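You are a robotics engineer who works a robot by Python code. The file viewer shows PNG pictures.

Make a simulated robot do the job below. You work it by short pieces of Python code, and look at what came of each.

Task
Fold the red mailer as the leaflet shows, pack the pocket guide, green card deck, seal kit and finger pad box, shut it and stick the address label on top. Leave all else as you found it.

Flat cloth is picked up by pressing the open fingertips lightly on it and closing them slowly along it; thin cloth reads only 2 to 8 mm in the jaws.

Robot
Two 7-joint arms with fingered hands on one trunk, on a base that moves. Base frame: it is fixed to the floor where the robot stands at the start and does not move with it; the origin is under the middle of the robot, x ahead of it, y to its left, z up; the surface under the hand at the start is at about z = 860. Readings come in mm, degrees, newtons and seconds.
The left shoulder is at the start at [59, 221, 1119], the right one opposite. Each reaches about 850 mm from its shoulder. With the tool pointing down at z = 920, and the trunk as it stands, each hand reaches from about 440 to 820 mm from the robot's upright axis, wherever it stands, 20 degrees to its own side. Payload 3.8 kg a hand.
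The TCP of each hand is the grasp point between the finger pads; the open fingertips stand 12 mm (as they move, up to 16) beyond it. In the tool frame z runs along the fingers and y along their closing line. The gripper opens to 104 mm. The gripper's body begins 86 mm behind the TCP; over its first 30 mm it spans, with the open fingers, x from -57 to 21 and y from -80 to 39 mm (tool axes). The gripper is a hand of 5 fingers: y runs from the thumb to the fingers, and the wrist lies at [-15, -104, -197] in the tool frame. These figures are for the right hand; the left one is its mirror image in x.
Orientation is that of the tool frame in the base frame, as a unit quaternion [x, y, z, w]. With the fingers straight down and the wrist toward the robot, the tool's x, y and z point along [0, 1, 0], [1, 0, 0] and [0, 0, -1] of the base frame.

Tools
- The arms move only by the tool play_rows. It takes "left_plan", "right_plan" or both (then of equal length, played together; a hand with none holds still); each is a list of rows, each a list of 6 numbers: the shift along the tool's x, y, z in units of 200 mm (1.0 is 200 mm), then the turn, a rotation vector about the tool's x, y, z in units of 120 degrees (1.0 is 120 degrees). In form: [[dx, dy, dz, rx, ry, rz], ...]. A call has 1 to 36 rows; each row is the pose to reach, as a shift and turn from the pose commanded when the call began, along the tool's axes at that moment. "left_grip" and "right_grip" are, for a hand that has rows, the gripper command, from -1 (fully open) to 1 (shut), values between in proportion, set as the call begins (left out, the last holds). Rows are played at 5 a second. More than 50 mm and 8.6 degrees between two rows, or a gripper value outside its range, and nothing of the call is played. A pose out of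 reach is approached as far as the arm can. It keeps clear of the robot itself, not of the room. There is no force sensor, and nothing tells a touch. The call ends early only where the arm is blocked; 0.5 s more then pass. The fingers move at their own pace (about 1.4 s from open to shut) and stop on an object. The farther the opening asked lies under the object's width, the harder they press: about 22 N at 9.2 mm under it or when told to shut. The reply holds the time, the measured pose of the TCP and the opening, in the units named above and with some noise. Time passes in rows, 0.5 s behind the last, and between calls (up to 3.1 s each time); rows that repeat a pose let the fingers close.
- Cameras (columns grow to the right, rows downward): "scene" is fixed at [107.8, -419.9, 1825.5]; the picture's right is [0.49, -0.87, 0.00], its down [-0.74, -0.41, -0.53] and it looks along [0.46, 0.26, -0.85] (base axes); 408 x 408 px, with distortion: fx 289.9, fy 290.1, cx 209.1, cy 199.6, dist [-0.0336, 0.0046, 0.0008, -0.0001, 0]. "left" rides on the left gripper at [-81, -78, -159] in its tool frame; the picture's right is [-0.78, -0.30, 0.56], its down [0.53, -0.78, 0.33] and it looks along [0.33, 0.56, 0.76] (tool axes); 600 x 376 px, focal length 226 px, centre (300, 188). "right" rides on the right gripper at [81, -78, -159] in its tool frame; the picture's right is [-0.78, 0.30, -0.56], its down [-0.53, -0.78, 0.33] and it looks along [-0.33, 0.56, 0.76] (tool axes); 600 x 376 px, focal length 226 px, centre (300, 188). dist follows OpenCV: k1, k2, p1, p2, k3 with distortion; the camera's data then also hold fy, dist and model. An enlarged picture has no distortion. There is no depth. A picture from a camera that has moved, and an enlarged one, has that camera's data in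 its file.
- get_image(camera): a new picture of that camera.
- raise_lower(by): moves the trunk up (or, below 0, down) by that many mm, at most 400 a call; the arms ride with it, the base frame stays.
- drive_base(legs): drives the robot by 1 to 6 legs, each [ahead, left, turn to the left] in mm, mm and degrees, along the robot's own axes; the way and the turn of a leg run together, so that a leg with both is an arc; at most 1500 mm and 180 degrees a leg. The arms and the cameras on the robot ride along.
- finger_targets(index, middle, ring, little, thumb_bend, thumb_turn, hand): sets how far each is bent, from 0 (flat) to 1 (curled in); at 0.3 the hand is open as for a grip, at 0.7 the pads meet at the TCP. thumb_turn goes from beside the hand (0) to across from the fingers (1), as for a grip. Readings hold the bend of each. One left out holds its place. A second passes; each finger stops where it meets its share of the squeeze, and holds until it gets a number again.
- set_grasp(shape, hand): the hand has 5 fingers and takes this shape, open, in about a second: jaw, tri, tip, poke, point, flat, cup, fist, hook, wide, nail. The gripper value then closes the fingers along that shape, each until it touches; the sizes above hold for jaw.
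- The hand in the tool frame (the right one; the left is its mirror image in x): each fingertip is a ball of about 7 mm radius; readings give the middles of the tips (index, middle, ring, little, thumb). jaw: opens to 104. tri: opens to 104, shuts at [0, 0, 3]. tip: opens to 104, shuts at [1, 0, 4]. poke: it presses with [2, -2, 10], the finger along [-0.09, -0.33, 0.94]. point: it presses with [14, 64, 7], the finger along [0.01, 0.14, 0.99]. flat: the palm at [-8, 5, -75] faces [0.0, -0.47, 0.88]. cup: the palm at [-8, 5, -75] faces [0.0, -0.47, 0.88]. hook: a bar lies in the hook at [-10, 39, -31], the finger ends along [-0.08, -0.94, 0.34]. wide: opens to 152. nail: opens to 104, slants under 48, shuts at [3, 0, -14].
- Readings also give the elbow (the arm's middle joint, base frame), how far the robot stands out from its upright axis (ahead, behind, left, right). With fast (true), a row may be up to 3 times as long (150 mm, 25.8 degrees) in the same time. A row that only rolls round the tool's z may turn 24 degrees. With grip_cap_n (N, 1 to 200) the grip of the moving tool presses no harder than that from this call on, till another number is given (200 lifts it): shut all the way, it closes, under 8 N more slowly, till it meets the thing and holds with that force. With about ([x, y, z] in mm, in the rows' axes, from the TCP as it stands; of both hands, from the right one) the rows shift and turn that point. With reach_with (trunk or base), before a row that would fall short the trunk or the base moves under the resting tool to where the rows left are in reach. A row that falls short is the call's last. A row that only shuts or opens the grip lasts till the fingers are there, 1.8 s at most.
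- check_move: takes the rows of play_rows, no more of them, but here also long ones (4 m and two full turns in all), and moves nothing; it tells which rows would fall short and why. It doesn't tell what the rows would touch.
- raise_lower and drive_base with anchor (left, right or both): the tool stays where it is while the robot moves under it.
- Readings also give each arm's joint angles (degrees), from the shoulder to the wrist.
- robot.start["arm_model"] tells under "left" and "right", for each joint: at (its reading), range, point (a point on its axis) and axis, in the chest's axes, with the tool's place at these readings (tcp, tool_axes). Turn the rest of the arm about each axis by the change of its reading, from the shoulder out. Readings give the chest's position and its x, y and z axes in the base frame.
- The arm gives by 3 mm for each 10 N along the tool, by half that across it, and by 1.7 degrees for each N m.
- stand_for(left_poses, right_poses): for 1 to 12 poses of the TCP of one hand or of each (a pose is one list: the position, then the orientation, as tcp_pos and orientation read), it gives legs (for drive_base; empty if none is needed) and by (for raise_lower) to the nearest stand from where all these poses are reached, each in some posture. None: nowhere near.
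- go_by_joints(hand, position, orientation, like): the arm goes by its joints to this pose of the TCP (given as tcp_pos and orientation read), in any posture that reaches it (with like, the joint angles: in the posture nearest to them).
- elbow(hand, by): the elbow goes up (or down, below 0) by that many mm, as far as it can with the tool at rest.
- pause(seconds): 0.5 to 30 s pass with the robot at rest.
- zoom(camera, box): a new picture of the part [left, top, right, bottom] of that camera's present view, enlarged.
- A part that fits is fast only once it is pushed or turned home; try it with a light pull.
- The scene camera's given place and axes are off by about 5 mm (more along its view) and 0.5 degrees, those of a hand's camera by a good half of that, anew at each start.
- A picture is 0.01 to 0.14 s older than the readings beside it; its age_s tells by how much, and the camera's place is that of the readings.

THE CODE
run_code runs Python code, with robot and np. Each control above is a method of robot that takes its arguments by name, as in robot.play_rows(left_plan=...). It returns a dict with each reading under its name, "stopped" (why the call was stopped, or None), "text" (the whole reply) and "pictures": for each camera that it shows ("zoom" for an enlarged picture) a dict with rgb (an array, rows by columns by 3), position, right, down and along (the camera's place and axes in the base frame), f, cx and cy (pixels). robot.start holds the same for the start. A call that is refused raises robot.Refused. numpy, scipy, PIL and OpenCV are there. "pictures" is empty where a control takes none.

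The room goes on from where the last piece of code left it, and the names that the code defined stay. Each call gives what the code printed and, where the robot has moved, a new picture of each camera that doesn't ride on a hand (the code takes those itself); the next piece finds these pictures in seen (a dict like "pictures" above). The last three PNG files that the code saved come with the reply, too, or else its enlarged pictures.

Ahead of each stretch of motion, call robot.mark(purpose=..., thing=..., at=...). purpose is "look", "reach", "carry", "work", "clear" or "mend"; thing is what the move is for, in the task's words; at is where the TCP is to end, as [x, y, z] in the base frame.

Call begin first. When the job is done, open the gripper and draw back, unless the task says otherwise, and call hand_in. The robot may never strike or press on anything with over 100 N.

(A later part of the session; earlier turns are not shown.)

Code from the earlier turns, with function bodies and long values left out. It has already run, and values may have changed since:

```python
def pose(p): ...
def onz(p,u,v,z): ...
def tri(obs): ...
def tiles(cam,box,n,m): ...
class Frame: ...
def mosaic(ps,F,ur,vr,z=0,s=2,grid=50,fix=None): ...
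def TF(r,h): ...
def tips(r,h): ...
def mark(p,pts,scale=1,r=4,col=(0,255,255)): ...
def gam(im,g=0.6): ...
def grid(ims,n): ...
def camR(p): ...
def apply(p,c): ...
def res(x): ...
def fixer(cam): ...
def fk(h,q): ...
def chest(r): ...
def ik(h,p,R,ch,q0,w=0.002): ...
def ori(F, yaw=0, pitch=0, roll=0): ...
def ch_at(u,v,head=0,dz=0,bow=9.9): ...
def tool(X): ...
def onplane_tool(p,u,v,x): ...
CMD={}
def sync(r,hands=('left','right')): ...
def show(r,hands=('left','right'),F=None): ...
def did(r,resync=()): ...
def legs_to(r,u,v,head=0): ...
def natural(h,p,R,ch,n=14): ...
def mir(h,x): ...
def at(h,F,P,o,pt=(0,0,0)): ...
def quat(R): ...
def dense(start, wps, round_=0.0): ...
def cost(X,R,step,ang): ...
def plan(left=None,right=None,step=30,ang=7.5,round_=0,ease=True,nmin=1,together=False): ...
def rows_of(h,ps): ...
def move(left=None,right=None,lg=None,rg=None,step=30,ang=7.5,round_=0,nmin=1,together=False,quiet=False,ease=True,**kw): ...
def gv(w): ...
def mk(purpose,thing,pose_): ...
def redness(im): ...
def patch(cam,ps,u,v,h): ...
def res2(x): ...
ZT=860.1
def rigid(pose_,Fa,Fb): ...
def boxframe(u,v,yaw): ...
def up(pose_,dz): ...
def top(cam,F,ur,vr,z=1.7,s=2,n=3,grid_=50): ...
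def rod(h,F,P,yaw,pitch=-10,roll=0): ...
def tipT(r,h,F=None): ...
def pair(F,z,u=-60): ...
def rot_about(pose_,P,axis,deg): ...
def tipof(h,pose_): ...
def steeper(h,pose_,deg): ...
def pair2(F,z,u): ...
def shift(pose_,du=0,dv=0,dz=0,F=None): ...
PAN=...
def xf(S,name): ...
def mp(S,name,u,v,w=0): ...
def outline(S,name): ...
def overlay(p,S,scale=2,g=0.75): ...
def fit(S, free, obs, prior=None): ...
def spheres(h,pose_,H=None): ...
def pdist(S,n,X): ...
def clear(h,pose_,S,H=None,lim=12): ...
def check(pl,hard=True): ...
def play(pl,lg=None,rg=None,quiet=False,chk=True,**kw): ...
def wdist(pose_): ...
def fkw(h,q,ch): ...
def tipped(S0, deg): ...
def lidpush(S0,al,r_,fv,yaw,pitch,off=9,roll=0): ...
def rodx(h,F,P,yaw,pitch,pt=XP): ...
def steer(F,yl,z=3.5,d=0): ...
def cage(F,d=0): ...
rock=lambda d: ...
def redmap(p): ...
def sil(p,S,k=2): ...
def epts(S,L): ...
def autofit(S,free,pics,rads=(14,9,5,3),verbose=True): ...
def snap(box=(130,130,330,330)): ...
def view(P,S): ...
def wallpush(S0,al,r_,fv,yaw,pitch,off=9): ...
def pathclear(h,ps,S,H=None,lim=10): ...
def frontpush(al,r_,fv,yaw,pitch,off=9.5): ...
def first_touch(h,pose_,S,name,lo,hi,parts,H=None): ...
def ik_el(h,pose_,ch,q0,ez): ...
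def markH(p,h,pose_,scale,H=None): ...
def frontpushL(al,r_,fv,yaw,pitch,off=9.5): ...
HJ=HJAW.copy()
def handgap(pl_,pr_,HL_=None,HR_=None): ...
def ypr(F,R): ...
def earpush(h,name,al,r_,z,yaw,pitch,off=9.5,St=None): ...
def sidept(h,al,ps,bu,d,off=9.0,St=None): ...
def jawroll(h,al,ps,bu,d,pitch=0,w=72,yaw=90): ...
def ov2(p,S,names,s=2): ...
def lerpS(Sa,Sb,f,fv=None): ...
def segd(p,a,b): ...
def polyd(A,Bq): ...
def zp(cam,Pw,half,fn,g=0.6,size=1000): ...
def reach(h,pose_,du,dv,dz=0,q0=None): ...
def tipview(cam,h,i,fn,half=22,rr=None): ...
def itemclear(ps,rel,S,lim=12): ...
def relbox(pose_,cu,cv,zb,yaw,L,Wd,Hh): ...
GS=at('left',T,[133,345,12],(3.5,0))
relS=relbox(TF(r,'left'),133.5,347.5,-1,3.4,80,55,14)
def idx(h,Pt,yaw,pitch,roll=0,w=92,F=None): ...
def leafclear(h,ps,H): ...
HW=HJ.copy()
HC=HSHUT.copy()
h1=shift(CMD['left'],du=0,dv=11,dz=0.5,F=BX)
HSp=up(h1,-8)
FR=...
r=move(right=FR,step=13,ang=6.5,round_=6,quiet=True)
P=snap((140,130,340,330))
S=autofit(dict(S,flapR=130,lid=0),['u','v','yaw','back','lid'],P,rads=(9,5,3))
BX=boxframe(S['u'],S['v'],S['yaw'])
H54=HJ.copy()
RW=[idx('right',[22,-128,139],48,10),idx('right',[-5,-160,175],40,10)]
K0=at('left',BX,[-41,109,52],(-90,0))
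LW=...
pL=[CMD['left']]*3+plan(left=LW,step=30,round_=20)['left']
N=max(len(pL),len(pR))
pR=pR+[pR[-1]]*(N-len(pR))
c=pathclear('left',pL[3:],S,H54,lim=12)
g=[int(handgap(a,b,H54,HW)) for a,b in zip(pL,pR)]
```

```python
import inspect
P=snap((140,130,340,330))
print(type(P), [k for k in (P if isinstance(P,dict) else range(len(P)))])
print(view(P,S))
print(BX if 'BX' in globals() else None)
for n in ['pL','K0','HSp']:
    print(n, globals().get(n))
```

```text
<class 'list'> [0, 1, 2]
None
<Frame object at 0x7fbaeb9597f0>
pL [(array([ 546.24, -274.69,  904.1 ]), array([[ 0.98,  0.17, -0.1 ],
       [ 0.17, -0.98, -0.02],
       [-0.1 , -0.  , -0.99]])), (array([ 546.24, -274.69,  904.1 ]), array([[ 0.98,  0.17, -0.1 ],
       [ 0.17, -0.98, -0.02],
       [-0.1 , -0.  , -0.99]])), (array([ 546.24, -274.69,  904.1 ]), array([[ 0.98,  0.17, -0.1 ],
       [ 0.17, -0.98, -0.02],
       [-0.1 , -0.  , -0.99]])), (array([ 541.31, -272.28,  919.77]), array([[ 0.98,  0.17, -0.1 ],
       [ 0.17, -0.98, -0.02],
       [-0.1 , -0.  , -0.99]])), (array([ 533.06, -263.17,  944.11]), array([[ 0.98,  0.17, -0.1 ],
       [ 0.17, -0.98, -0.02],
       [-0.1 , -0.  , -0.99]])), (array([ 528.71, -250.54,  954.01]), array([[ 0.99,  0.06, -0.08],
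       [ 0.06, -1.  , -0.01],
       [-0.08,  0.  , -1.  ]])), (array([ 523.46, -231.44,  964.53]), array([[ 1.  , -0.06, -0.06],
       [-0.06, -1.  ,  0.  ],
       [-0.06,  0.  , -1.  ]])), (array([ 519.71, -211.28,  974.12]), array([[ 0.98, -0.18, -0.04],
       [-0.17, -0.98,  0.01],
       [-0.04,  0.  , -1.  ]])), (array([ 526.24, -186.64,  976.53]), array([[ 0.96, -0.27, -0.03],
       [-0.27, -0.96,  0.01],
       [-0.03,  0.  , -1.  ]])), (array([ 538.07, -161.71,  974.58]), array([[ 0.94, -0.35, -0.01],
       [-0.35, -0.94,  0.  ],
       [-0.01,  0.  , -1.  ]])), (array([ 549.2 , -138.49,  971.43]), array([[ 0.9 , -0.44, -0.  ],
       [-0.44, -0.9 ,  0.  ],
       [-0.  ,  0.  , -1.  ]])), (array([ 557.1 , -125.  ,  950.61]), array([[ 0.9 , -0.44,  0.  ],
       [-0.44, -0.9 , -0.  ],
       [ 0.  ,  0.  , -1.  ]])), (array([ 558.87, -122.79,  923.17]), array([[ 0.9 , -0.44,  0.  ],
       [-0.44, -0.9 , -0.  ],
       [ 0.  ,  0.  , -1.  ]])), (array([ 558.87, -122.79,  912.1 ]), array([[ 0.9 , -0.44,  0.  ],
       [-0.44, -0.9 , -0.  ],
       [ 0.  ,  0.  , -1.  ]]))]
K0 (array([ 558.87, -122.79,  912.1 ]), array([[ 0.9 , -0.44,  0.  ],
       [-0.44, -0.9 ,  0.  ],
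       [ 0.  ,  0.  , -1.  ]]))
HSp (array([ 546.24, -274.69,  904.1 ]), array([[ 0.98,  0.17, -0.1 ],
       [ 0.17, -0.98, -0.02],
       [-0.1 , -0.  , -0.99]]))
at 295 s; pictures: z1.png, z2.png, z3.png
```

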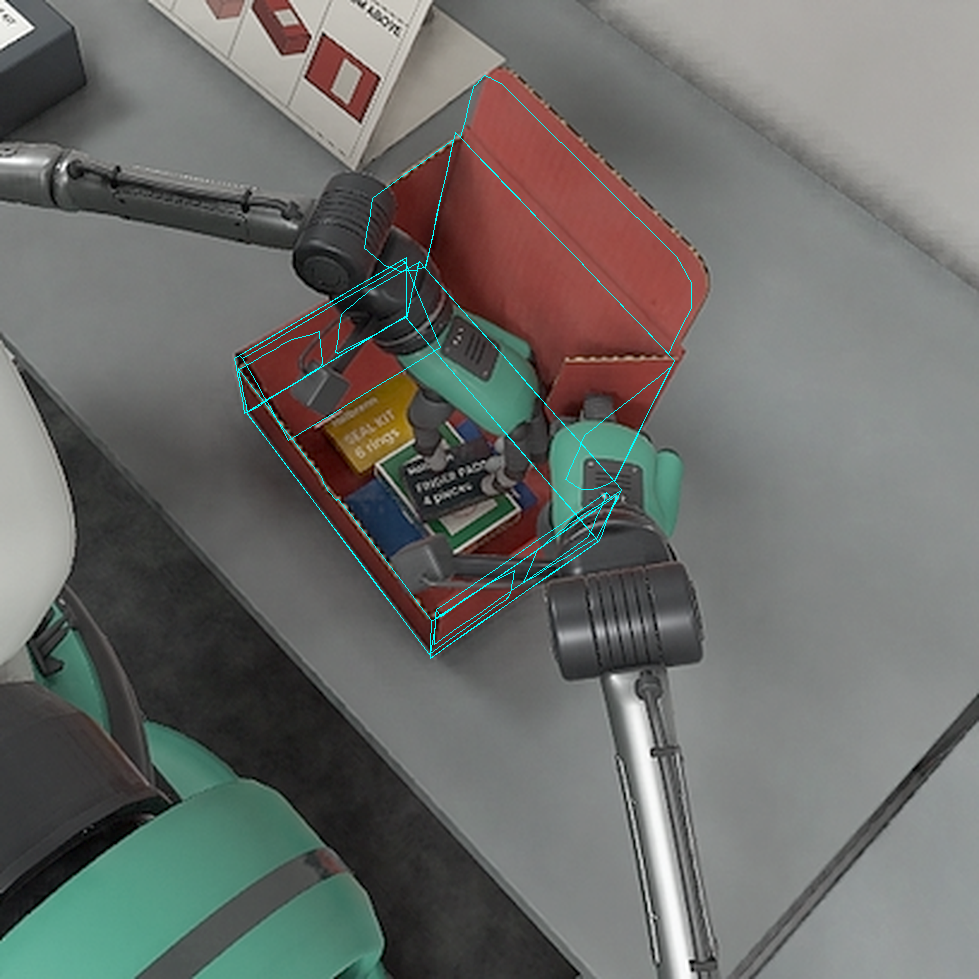

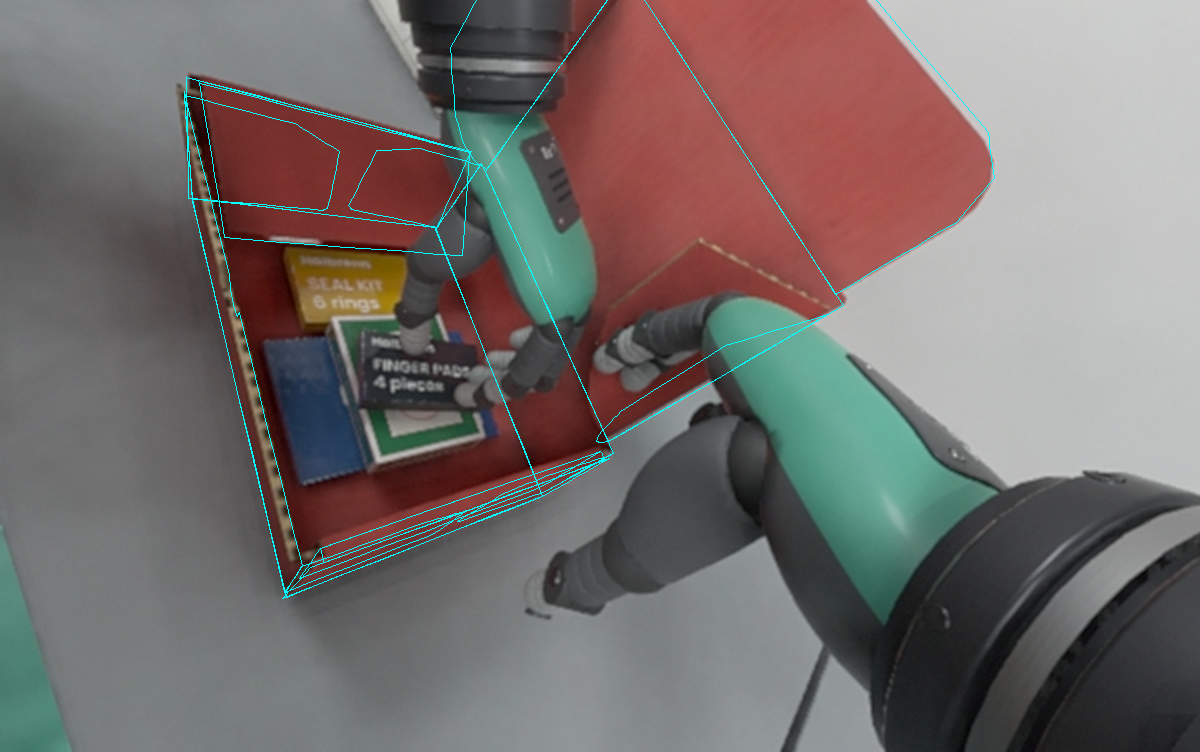

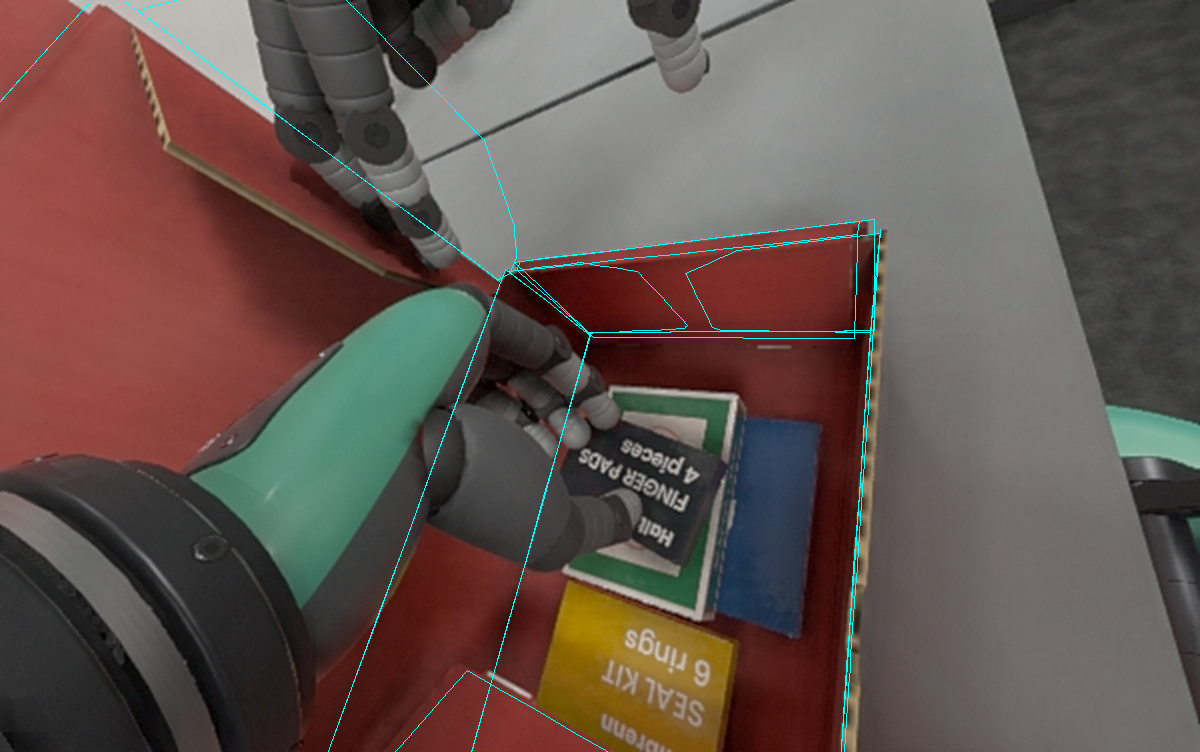

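```python
S2=dict(S); S2.update(flapR=135,lid=-6)
S2=autofit(S2,['flapR','lid','tuck','flapL'],P,rads=(14,9,5,3))
view(P,S2)
print(S2)
print(clear('left',CMD['left'],S2,HC,lim=30))
print(clear('right',CMD['right'],S2,HW,lim=15))
for n in PAN: print(n, PAN[n])
```

```text
n 495 med 0.8 {'flapR': (135.0, 12.5), 'lid': (-3.3, 0.2), 'tuck': (-1.5, 0.8), 'flapL': (95.7, 0.8)}
{'u': 159.4, 'v': -23.9, 'yaw': -7.4, 'back': 83.6, 'lid': -3.3, 'tuck': -1.5, 'flapR': 135.0, 'flapL': 95.7, 'earBR': 91, 'earBL': 90, 'front': 87.4, 'sideR': 90, 'sideL': 86, 'tilt': 0, 'z': 0, 'roll': 0, 'earFL': 90, 'innerL': 138, 'earFR': 90, 'innerR': 180}
{'base': (28.4, 10), 'back': (5.6, 16), 'lid': (5.5, 16), 'flapL': (29.3, 38), 'flapR': (16.9, 25)}
{'lid': (11.4, 15), 'flapR': (1.9, 11)}
base (None, None, None, [(-77, -120.3), (77, -120.3), (77, 120.3), (-77, 120.3)])
front ('base', (-77, 0), (0, 1, 0), [(-77, -118.2), (-151, -118.2), (-151, -10.5), (-143.6, -7.4), (-140.5, 0), (-143.6, 7.4), (-151, 10.5), (-151, 118.2), (-77, 118.2)])
back ('base', (77, 0), (0, -1, 0), [(77, -118.2), (152, -118.2), (152, 118.2), (77, 118.2)])
lid ('back', (152, 0), (0, -1, 0), [(152, -110.3), (302, -110.3), (302, 110.3), (152, 110.3)])
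tuck ('lid', (302, 0), (0, -1, 0), [(302, -104.3), (349, -104.3), (365, -97.5), (371.5, -82), (371.5, 82), (365, 97.5), (349, 104.3), (302, 104.3)])
earFL ('front', (0, 118.2), (1, 0, 0), [(-79.5, 118.2), (-79.5, 186.5), (-82.5, 189.7), (-132, 189.7), (-145.5, 165), (-149, 118.2)])
earBL ('back', (0, 118.2), (1, 0, 0), [(79.5, 118.2), (79.5, 186.5), (82.5, 189.7), (134, 189.7), (146.5, 165), (150, 118.2)])
flapL ('lid', (0, 110.3), (1, 0, 0), [(154, 110.3), (156.5, 122), (166, 137), (183, 153), (218, 175.8), (272, 175.8), (295, 110.3)])
sideL ('base', (0, 120.3), (1, 0, 0), [(-78.5, 120.3), (-78.5, 197), (78.5, 197), (78.5, 120.3)])
spineL ('sideL', (0, 197), (1, 0, 0), [(-74.3, 197), (-74.2, 202.5), (74.2, 202.5), (74.3, 197)])
innerL ('spineL', (0, 202.5), (1, 0, 0), [(-74.2, 202.5), (-71, 275.7), (71, 275.7), (74.2, 202.5)])
earFR ('front', (0, -118.2), (-1, 0, 0), [(-79.5, -118.2), (-79.5, -186.5), (-82.5, -189.7), (-132, -189.7), (-145.5, -165), (-149, -118.2)])
earBR ('back', (0, -118.2), (-1, 0, 0), [(79.5, -118.2), (79.5, -186.5), (82.5, -189.7), (134, -189.7), (146.5, -165), (150, -118.2)])
flapR ('lid', (0, -110.3), (-1, 0, 0), [(154, -110.3), (156.5, -122), (166, -137), (183, -153), (218, -175.8), (272, -175.8), (295, -110.3)])
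sideR ('base', (0, -120.3), (-1, 0, 0), [(-78.5, -120.3), (-78.5, -197), (78.5, -197), (78.5, -120.3)])
spineR ('sideR', (0, -197), (-1, 0, 0), [(-74.3, -197), (-74.2, -202.5), (74.2, -202.5), (74.3, -197)])
innerR ('spineR', (0, -202.5), (-1, 0, 0), [(-74.2, -202.5), (-71, -275.7), (71, -275.7), (74.2, -202.5)])
at 295 s; pictures: z1.png, z2.png, z3.png
```

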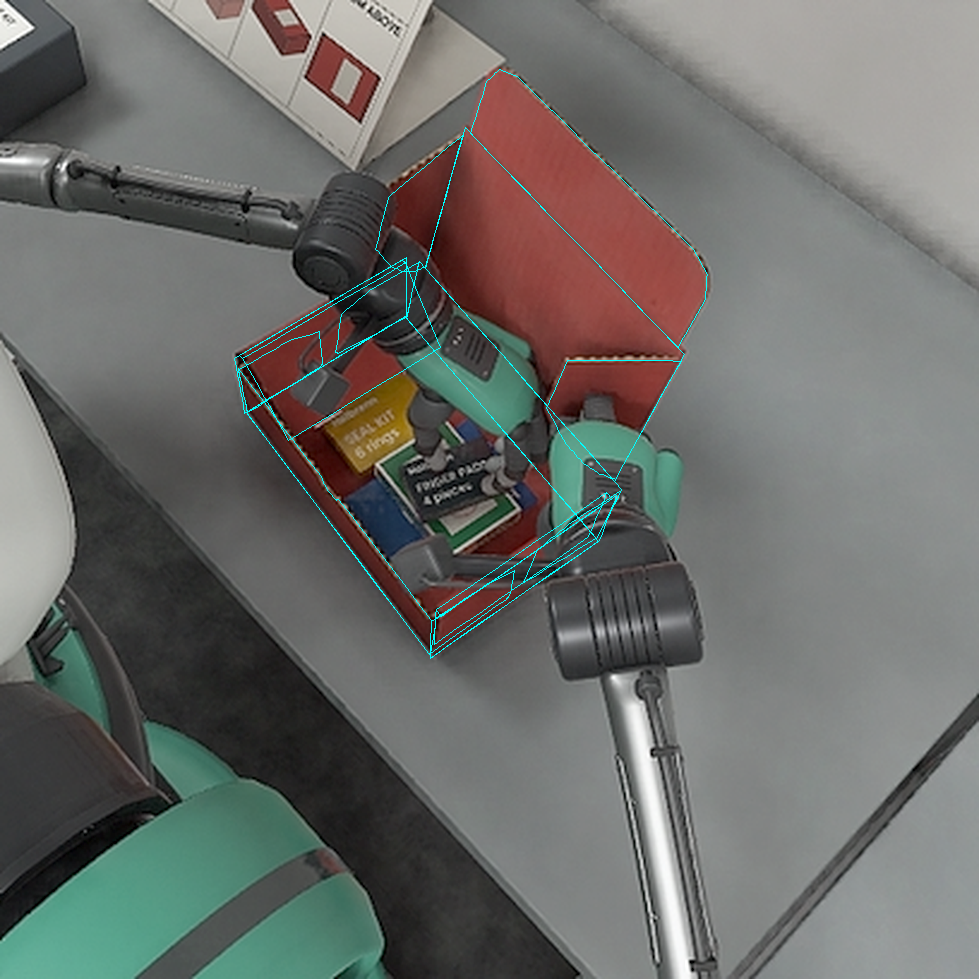

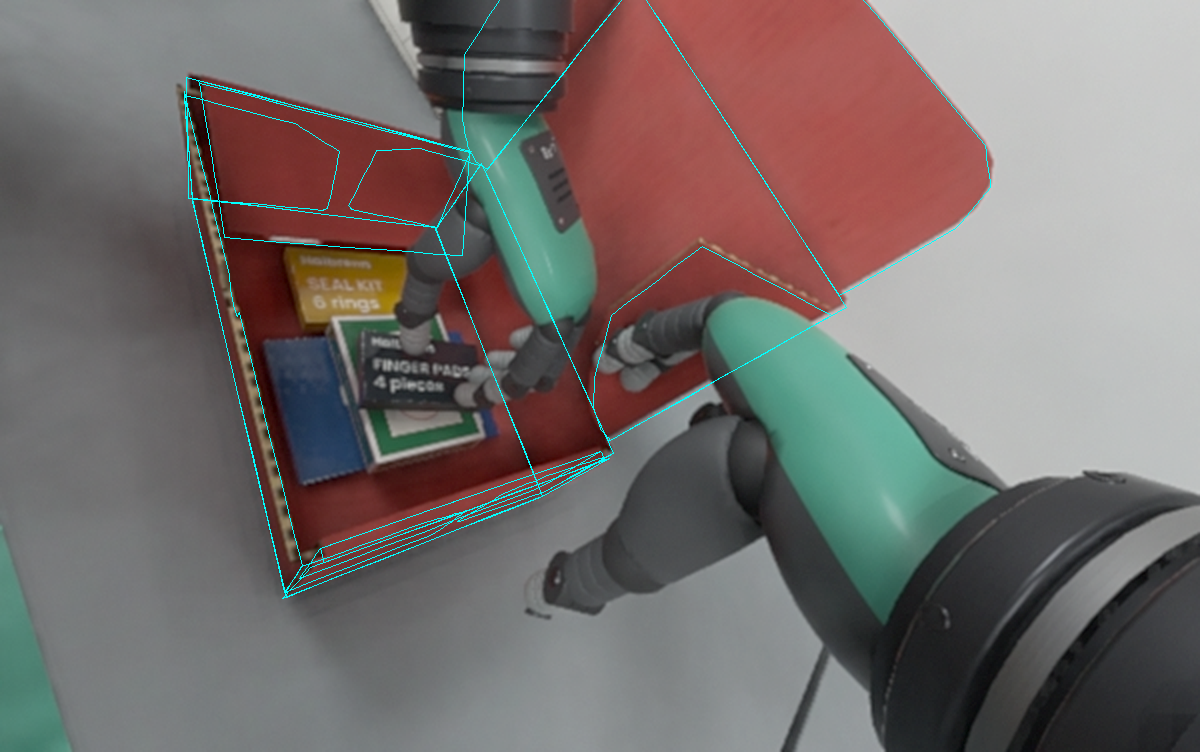

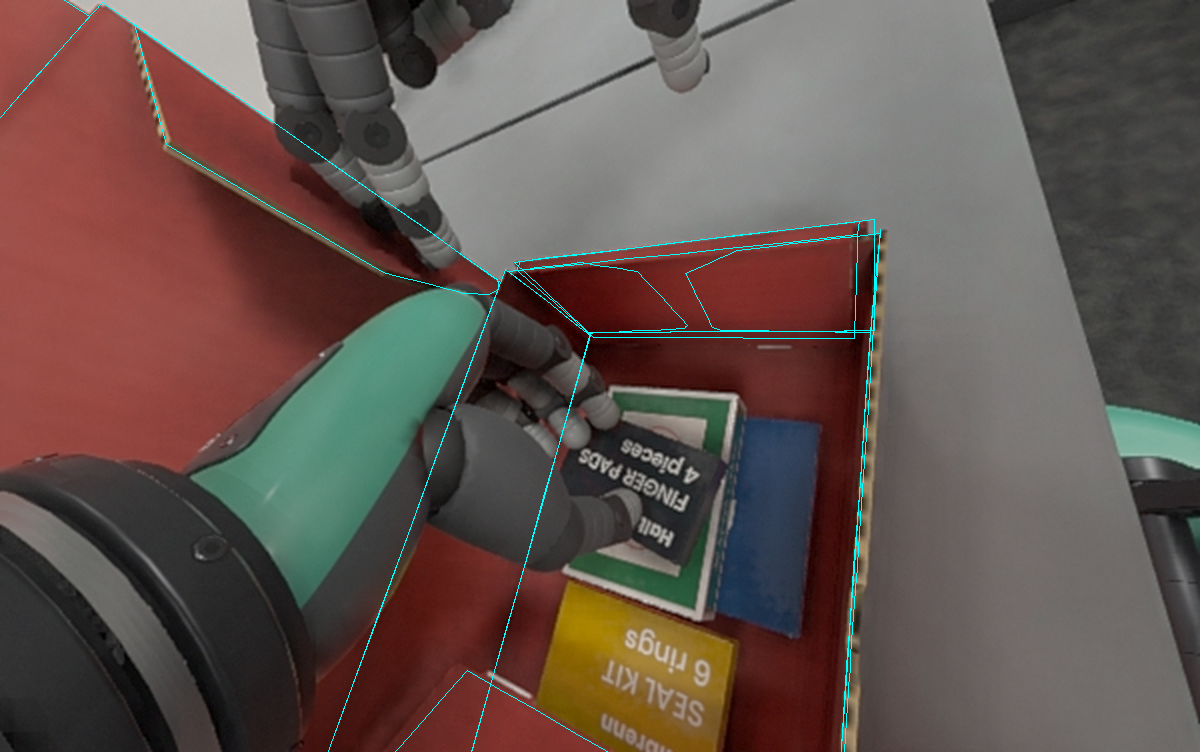

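```python
S.update(flapL=92)
Sx=dict(S); Sx.update(flapR=92)
RW=[idx('right',[22,-128,139],48,10), idx('right',[30,-175,175],46,10), idx('right',[70,-190,235],36,10)]
plR=plan(right=RW,step=30,round_=15)['right']
print(len(plR),len(pL))
N=len(pL)
# right goes first, then holds
pr=plR+[plR[-1]]*(N-len(plR))
PLN={'left':pL,'right':pr}
print(check(PLN,hard=False))
print('R',pathclear('right',plR[2:],Sx,HW,lim=15))
print('L',pathclear('left',pL,Sx,H54,lim=15))
print([handgap(a,b,H54,HW) for a,b in zip(pL,pr)])
print([BX.l(p_[0]).round() for p_ in pL])
print([BX.l(p_[0]).round() for p_ in plR])
```

```text
7 14
True
R {}
L {'back': (5.0, 16, 0), 'lid': (3.5, 33, 0), 'flapL': (10.3, 34, 12), 'sideL': (9.8, 17, 11), 'spineL': (9.8, 17, 11), 'innerL': (1.0, 5, 13)}
[np.float64(28.0), np.float64(50.0), np.float64(79.0), np.float64(102.0), np.float64(120.0), np.float64(147.0), np.float64(170.0), np.float64(182.0), np.float64(203.0), np.float64(226.0), np.float64(248.0), np.float64(267.0), np.float64(277.0), np.float64(280.0)]
[array([ 14., -33.,  44.]), array([ 14., -33.,  44.]), array([ 14., -33.,  44.]), array([  9., -33.,  60.]), array([ -3., -28.,  84.]), array([-12., -19.,  94.]), array([-25.,  -4., 104.]), array([-37.,  12., 114.]), array([-42.,  37., 116.]), array([-43.,  65., 114.]), array([-43.,  91., 111.]), array([-42., 106.,  91.]), array([-41., 109.,  63.]), array([-41., 109.,  52.])]
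[array([  10., -141.,  132.]), array([  -4., -167.,  134.]), array([  -5., -192.,  149.]), array([  -1., -214.,  168.]), array([  11., -221.,  194.]), array([  26., -225.,  219.]), array([  31., -227.,  230.])]
at 295 s; pictures: scene
```

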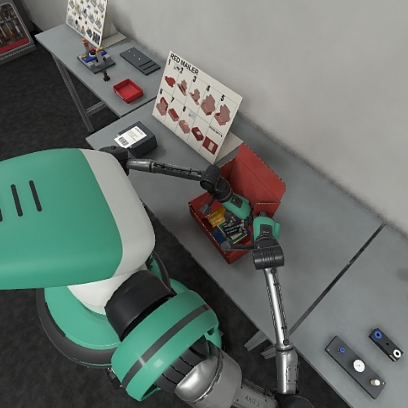

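```python
mk('clear','right lid flap',plR[-1])
r=play({'left':pL[1:4],'right':pr[:3]},quiet=True)
mk('mend','left inner panel',K0)
n=len(pL[4:]); rr_=(plR[3:]+[plR[-1]]*n)[:n]
r=play({'left':pL[4:],'right':rr_},lg=gv(54))
P=snap((140,130,340,330))
S.update(flapR=92,lid=0)
S=autofit(S,['u','v','yaw','flapR','flapL','lid','innerL'],P)
view(P,S); print(S)
print(BX.l(tips(r,'left')).round(1))
```

```text
t 299.2 stopped None
left tcp [133.4  89.2  52.8] lag [ 0.7 -0.3  0.8] rot [-0.3  0.2 -0.1] w 52.4 q [ 45.  56. -56. 109.  95. -68. -58.]
right tcp [ 161.2 -252.5  228.1] lag [-0.   0.3 -1.6] rot [ 0.2  0.1 -0.1] w 92.6 q [  6. 101.  -3. 138.  76. -39.  30.]
n 624 med 1.07 {'u': (160.5, 0.1), 'v': (-23.7, 0.1), 'yaw': (-7.5, 0.1), 'flapR': (86.8, 1.2), 'flapL': (89.3, 0.5), 'lid': (0.4, 0.1), 'innerL': (94.3, 6.6)}
{'u': 160.5, 'v': -23.7, 'yaw': -7.5, 'back': 83.6, 'lid': 0.4, 'tuck': -1.2, 'flapR': 86.8, 'flapL': 89.3, 'earBR': 91, 'earBL': 90, 'front': 87.4, 'sideR': 90, 'sideL': 86, 'tilt': 0, 'z': 0, 'roll': 0, 'earFL': 90, 'innerL': 94.3, 'earFR': 90, 'innerR': 180}
[[-46.1  75.1  49.2]
 [-30.5  74.6  48.7]
 [-13.8  74.   51.5]
 [  1.3  73.8  64.5]
 [-40.  143.5  49.4]]
at 299 s; pictures: scene, z1.png, z2.png, z3.png
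```

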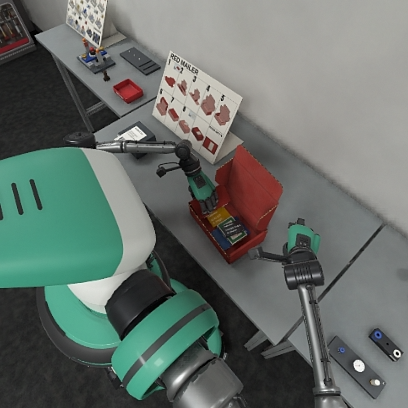

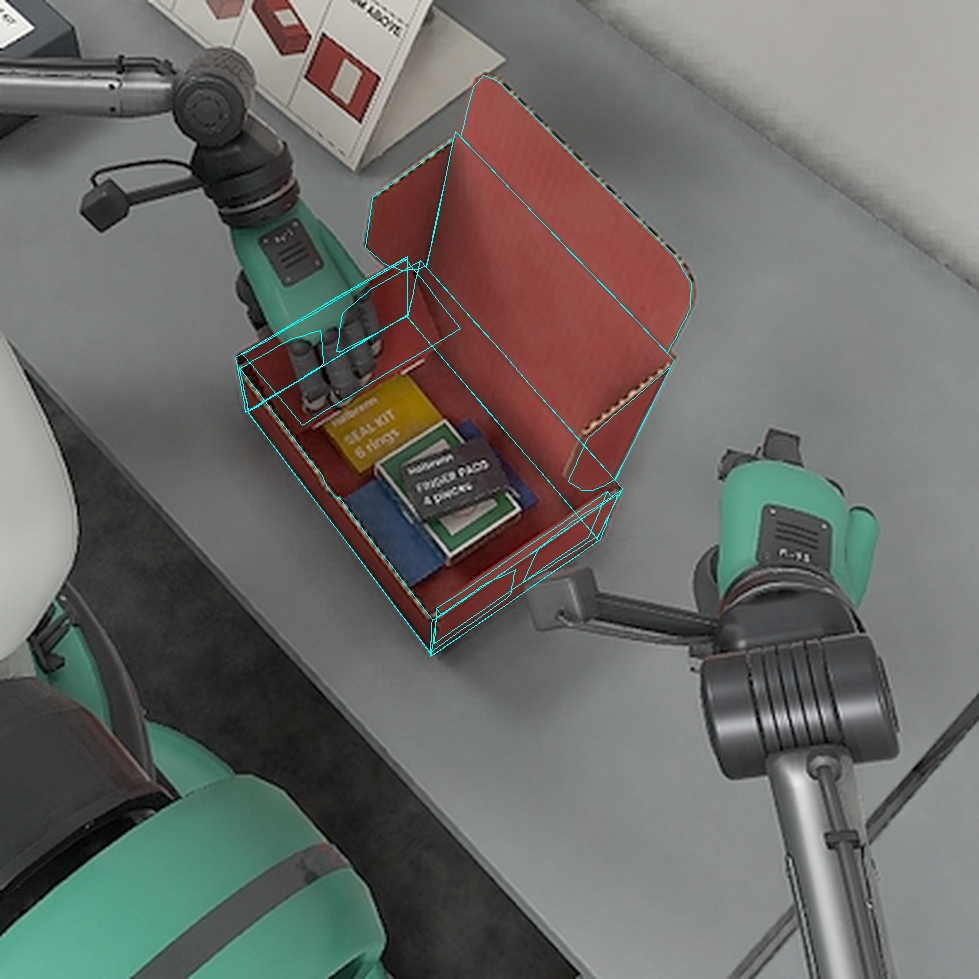

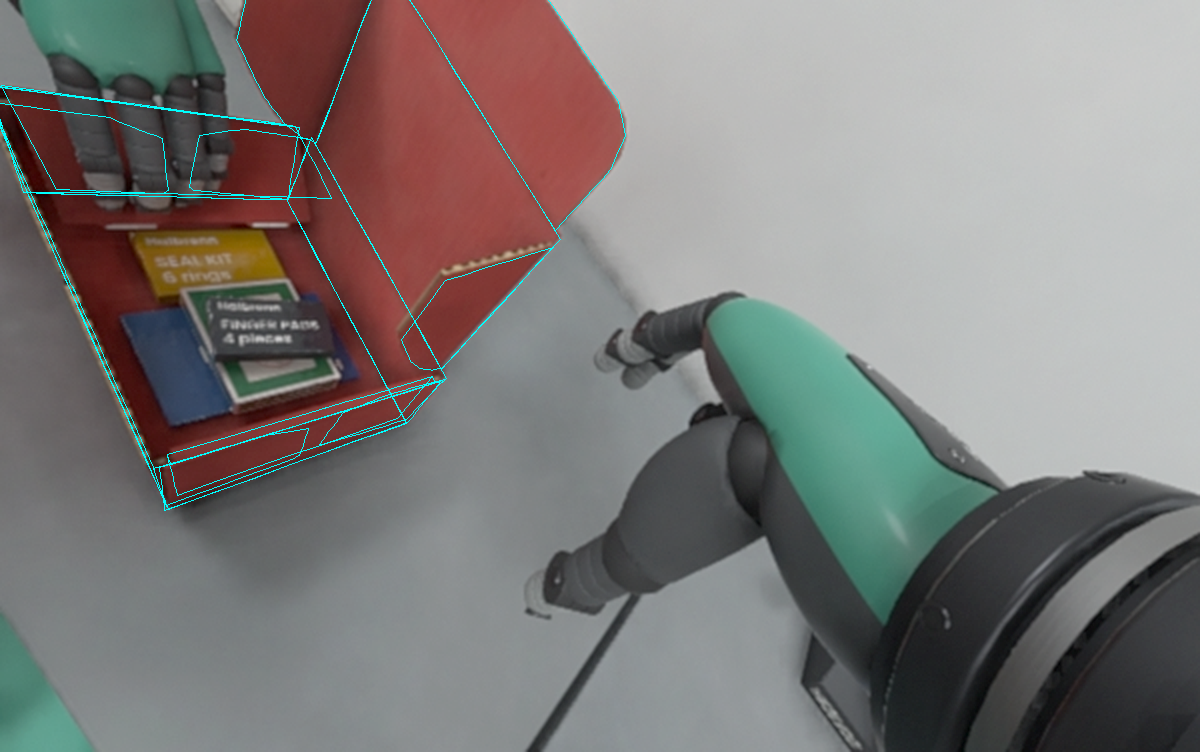

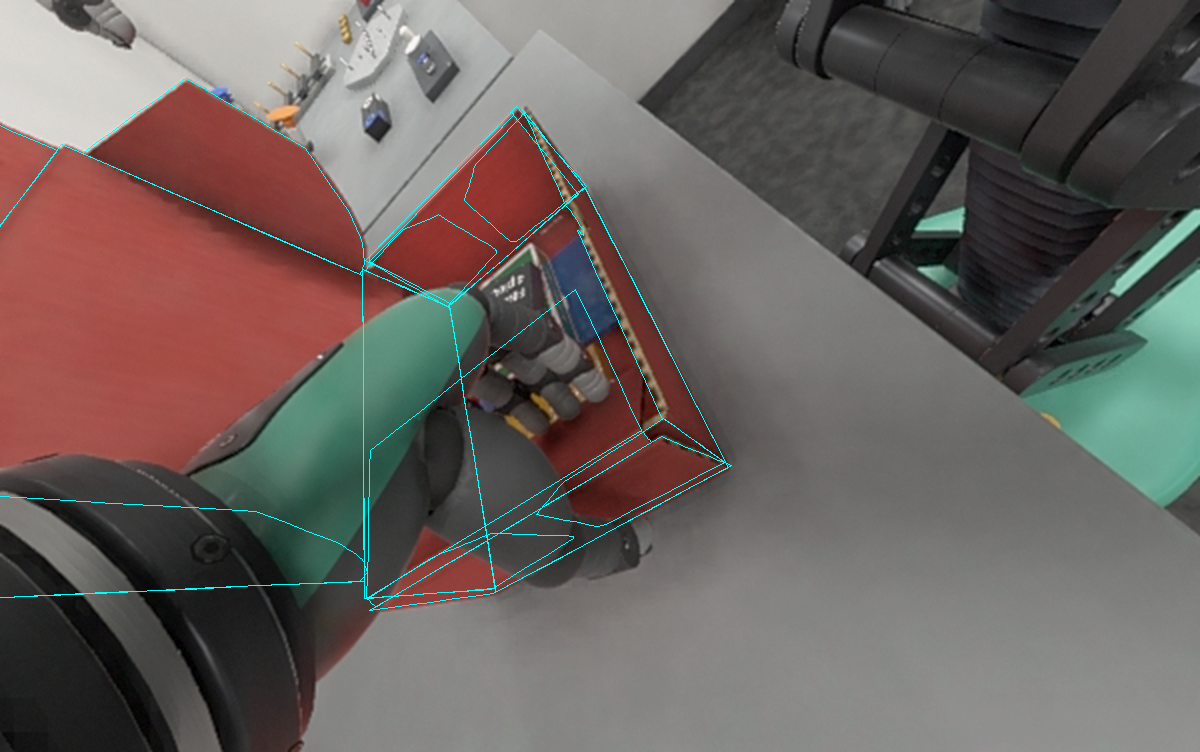

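```python
S.update(innerL=138,flapR=91)
BX=boxframe(S['u'],S['v'],S['yaw'])
Z1=zp('right',BX.w([0,70,25]),75,'z1.png')
Z2=zp('scene',BX.w([0,70,25]),85,'z2.png')
Z3=zp('left',BX.w([-50,80,25]),60,'z3.png')
print(relS, GS)
```

```text
[[-25.   -40.05  12.35]
 [-25.09 -40.12  -1.65]
 [-15.84 -40.07  12.3 ]
 [-15.93 -40.13  -1.7 ]
 [ -6.67 -40.08  12.24]
 [ -6.76 -40.15  -1.76]
 [  2.5  -40.1   12.18]
 [  2.41 -40.17  -1.82]
 [ 11.66 -40.12  12.12]
 [ 11.57 -40.18  -1.88]
 [ 20.83 -40.13  12.06]
 [ 20.74 -40.2   -1.94]
 [ 29.99 -40.15  12.  ]
 [ 29.91 -40.22  -2.  ]
 [-24.99 -30.05  12.31]
 [-25.07 -30.12  -1.69]
 [-15.82 -30.07  12.25]
 [-15.91 -30.13  -1.75]
 [ -6.65 -30.08  12.19]
 [ -6.74 -30.15  -1.81]
 [  2.51 -30.1   12.13]
 [  2.42 -30.17  -1.87]
 [ 11.68 -30.12  12.07]
 [ 11.59 -30.18  -1.93]
 [ 20.85 -30.13  12.01]
 [ 20.76 -30.2   -1.99]
 [ 30.01 -30.15  11.96]
 [ 29.92 -30.22  -2.04]
 [-24.97 -20.05  12.26]
 [-25.06 -20.12  -1.74]
 [-15.8  -20.07  12.2 ]
 [-15.89 -20.13  -1.8 ]
 [ -6.63 -20.08  12.14]
 [ -6.72 -20.15  -1.86]
 [  2.53 -20.1   12.08]
 [  2.44 -20.17  -1.92]
 [ 11.7  -20.12  12.02]
 [ 11.61 -20.18  -1.98]
 [ 20.87 -20.13  11.97]
 [ 20.78 -20.2   -2.03]
 [ 30.03 -20.15  11.91]
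 [ 29.94 -20.22  -2.09]
 [-24.95 -10.05  12.21]
 [-25.04 -10.12  -1.79]
 [-15.78 -10.07  12.15]
 [-15.87 -10.13  -1.85]
 [ -6.62 -10.08  12.09]
 [ -6.71 -10.15  -1.91]
 [  2.55 -10.1   12.03]
 [  2.46 -10.17  -1.97]
 [ 11.72 -10.12  11.97]
 [ 11.63 -10.18  -2.02]
 [ 20.88 -10.13  11.92]
 [ 20.79 -10.2   -2.08]
 [ 30.05 -10.15  11.86]
 [ 29.96 -10.22  -2.14]
 [-24.93  -0.05  12.16]
 [-25.02  -0.12  -1.84]
 [-15.76  -0.07  12.1 ]
 [-15.85  -0.13  -1.9 ]
 [ -6.6   -0.08  12.04]
 [ -6.69  -0.15  -1.96]
 [  2.57  -0.1   11.98]
 [  2.48  -0.17  -2.02]
 [ 11.74  -0.12  11.93]
 [ 11.65  -0.19  -2.07]
 [ 20.9   -0.13  11.87]
 [ 20.81  -0.2   -2.13]
 [ 30.07  -0.15  11.81]
 [ 29.98  -0.22  -2.19]
 [-24.91   9.95  12.11]
 [-25.     9.88  -1.89]
 [-15.75   9.93  12.05]
 [-15.83   9.87  -1.95]
 [ -6.58   9.92  11.99]
 [ -6.67   9.85  -2.01]
 [  2.59   9.9   11.94]
 [  2.5    9.83  -2.06]
 [ 11.75   9.88  11.88]
 [ 11.66   9.81  -2.12]
 [ 20.92   9.87  11.82]
 [ 20.83   9.8   -2.18]
 [ 30.09   9.85  11.76]
 [ 30.     9.78  -2.24]
 [-24.89  19.95  12.06]
 [-24.98  19.88  -1.94]
 [-15.73  19.93  12.  ]
 [-15.82  19.87  -2.  ]
 [ -6.56  19.92  11.95]
 [ -6.65  19.85  -2.05]
 [  2.61  19.9   11.89]
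 [  2.52  19.83  -2.11]
 [ 11.77  19.88  11.83]
 [ 11.68  19.81  -2.17]
 [ 20.94  19.87  11.77]
 [ 20.85  19.8   -2.23]
 [ 30.1   19.85  11.71]
 [ 30.02  19.78  -2.29]
 [-24.88  29.95  12.01]
 [-24.96  29.88  -1.99]
 [-15.71  29.93  11.96]
 [-15.8   29.87  -2.04]
 [ -6.54  29.92  11.9 ]
 [ -6.63  29.85  -2.1 ]
 [  2.62  29.9   11.84]
 [  2.53  29.83  -2.16]
 [ 11.79  29.88  11.78]
 [ 11.7   29.81  -2.22]
 [ 20.96  29.87  11.72]
 [ 20.87  29.8   -2.28]
 [ 30.12  29.85  11.66]
 [ 30.03  29.78  -2.34]
 [-24.86  39.95  11.96]
 [-24.95  39.88  -2.03]
 [-15.69  39.93  11.91]
 [-15.78  39.87  -2.09]
 [ -6.52  39.92  11.85]
 [ -6.61  39.85  -2.15]
 [  2.64  39.9   11.79]
 [  2.55  39.83  -2.21]
 [ 11.81  39.88  11.73]
 [ 11.72  39.81  -2.27]
 [ 20.98  39.87  11.67]
 [ 20.89  39.8   -2.33]
 [ 30.14  39.85  11.62]
 [ 30.05  39.78  -2.38]] (array([640.83, 119.24, 872.1 ]), array([[ 0.26,  0.97,  0.  ],
       [ 0.97, -0.26,  0.  ],
       [ 0.  ,  0.  , -1.  ]]))
at 299 s; pictures: z1.png, z2.png, z3.png
```

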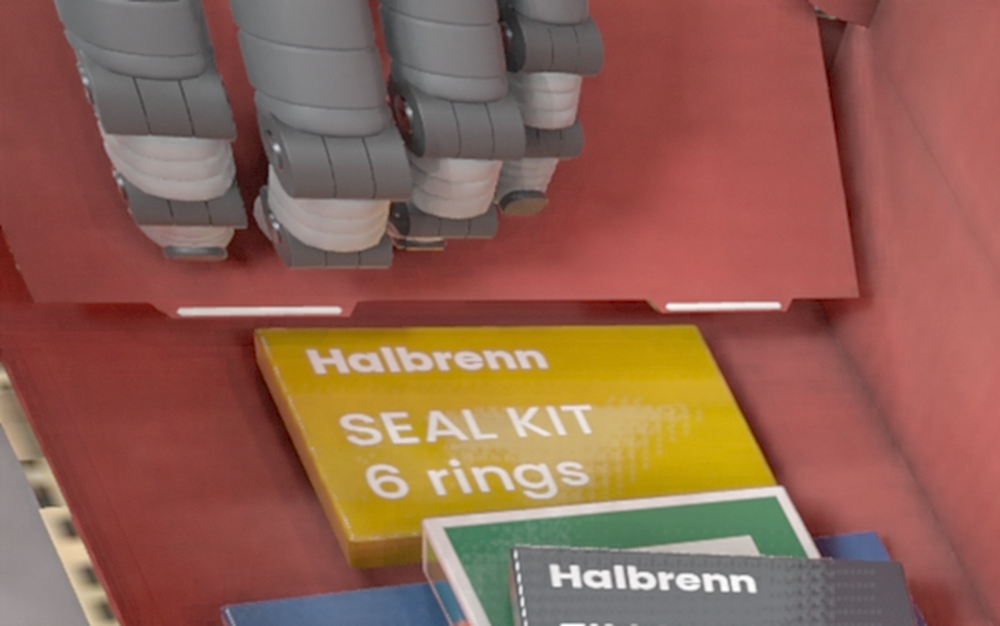

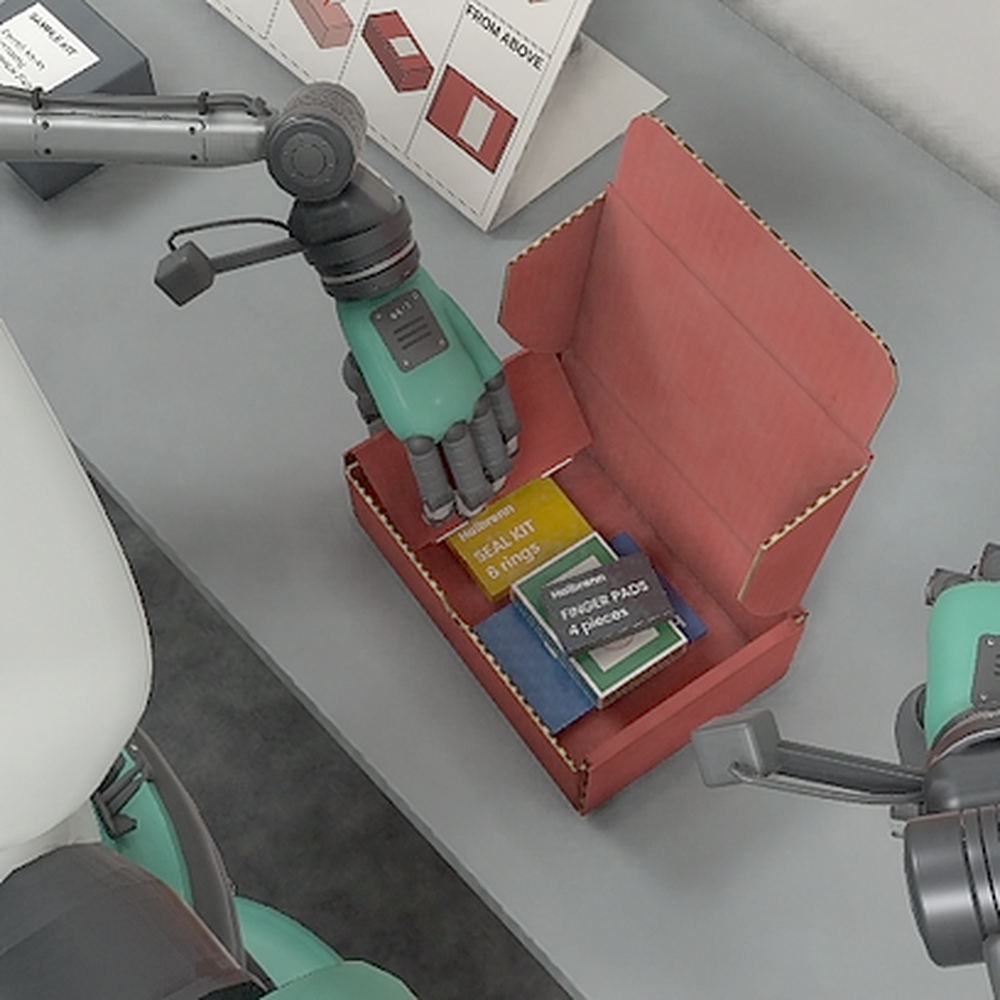

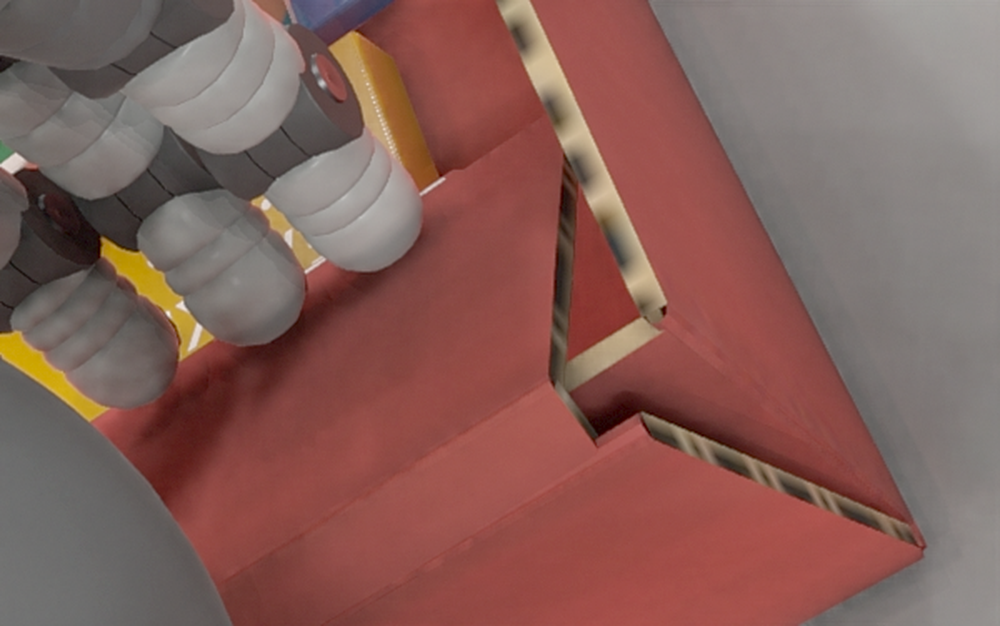

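```python
def px(Z,x,y,size=1000):
    s=Z['rgb'].shape[1]/size; return (x*s,y*s)
a=tri([(Z1,*px(Z1,697,326)),(Z2,*px(Z2,553,476))]) if False else None
for (x,y) in [(257,330),(697,326),(350,540)]:
    print(BX.l(onz(Z1,*px(Z1,x,y),ZT+16.5)).round(1))
print(BX.l(onz(Z2,*px(Z2,553,476),ZT+16.5)).round(1))
for z in (22,26,30,34):
    print(z,BX.l(onz(Z1,*px(Z1,857,297),ZT+z)).round(1),BX.l(onz(Z2,*px(Z2,592,452),ZT+z)).round(1),BX.l(onz(Z1,*px(Z1,35,302),ZT+z)).round(1),BX.l(onz(Z3,*px(Z3,545,117),ZT+z)).round(1))
```

```text
[-39.   73.6  16.5]
[39.6 72.6 16.5]
[-40.   20.2  16.5]
[41.6 68.1 16.5]
22 [76.8 76.6 22. ] [70.9 65.7 22. ] [-68.7  76.6  22. ] [-64.2  58.   22. ]
26 [74.8 73.2 26. ] [69.3 63.9 26. ] [-69.1  73.1  26. ] [-65.4  60.8  26. ]
30 [72.7 69.7 30. ] [67.7 62.1 30. ] [-69.4  69.7  30. ] [-66.7  63.5  30. ]
34 [70.7 66.3 34. ] [66.  60.3 34. ] [-69.8  66.3  34. ] [-67.9  66.3  34. ]
at 299 s; pictures: none, as the robot has not moved
```

```python
K1=at('left',BX,[-41,118,30],(-90,0))
mk('mend','left inner panel',K1)
pl_=plan(left=[K1],step=7,ease=False)
pl_['left']+= [K1]*2
r=play(pl_,lg=1,grip_cap_n=200)
print(BX.l(tips(r,'left')).round(1))
Z1=zp('right',BX.w([0,95,15]),75,'z1.png')
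Z2=zp('scene',BX.w([0,70,25]),70,'z2.png')
Z3=zp('left',BX.w([-50,110,35]),70,'z3.png')
```

```text
t 300.8 stopped None
left tcp [135.7  97.1  30.2] lag [ 0.5 -1.5  0.2] rot [-0.4  0.1  0. ] w 34.0 q [ 43.  56. -57. 107.  94. -67. -61.]
right tcp [ 161.3 -252.5  228. ] lag [ 0.1  0.3 -1.7] rot [ 0.2  0.1 -0.1] w 92.6 q [  6. 101.  -3. 138.  76. -39.  30.]
[[-46.1  82.8  26.6]
 [-28.5  84.5  26.2]
 [-13.5  89.3  30.3]
 [  1.2  94.7  42.4]
 [-40.1 132.6  26.9]]
at 301 s; pictures: scene, z1.png, z2.png, z3.png
```

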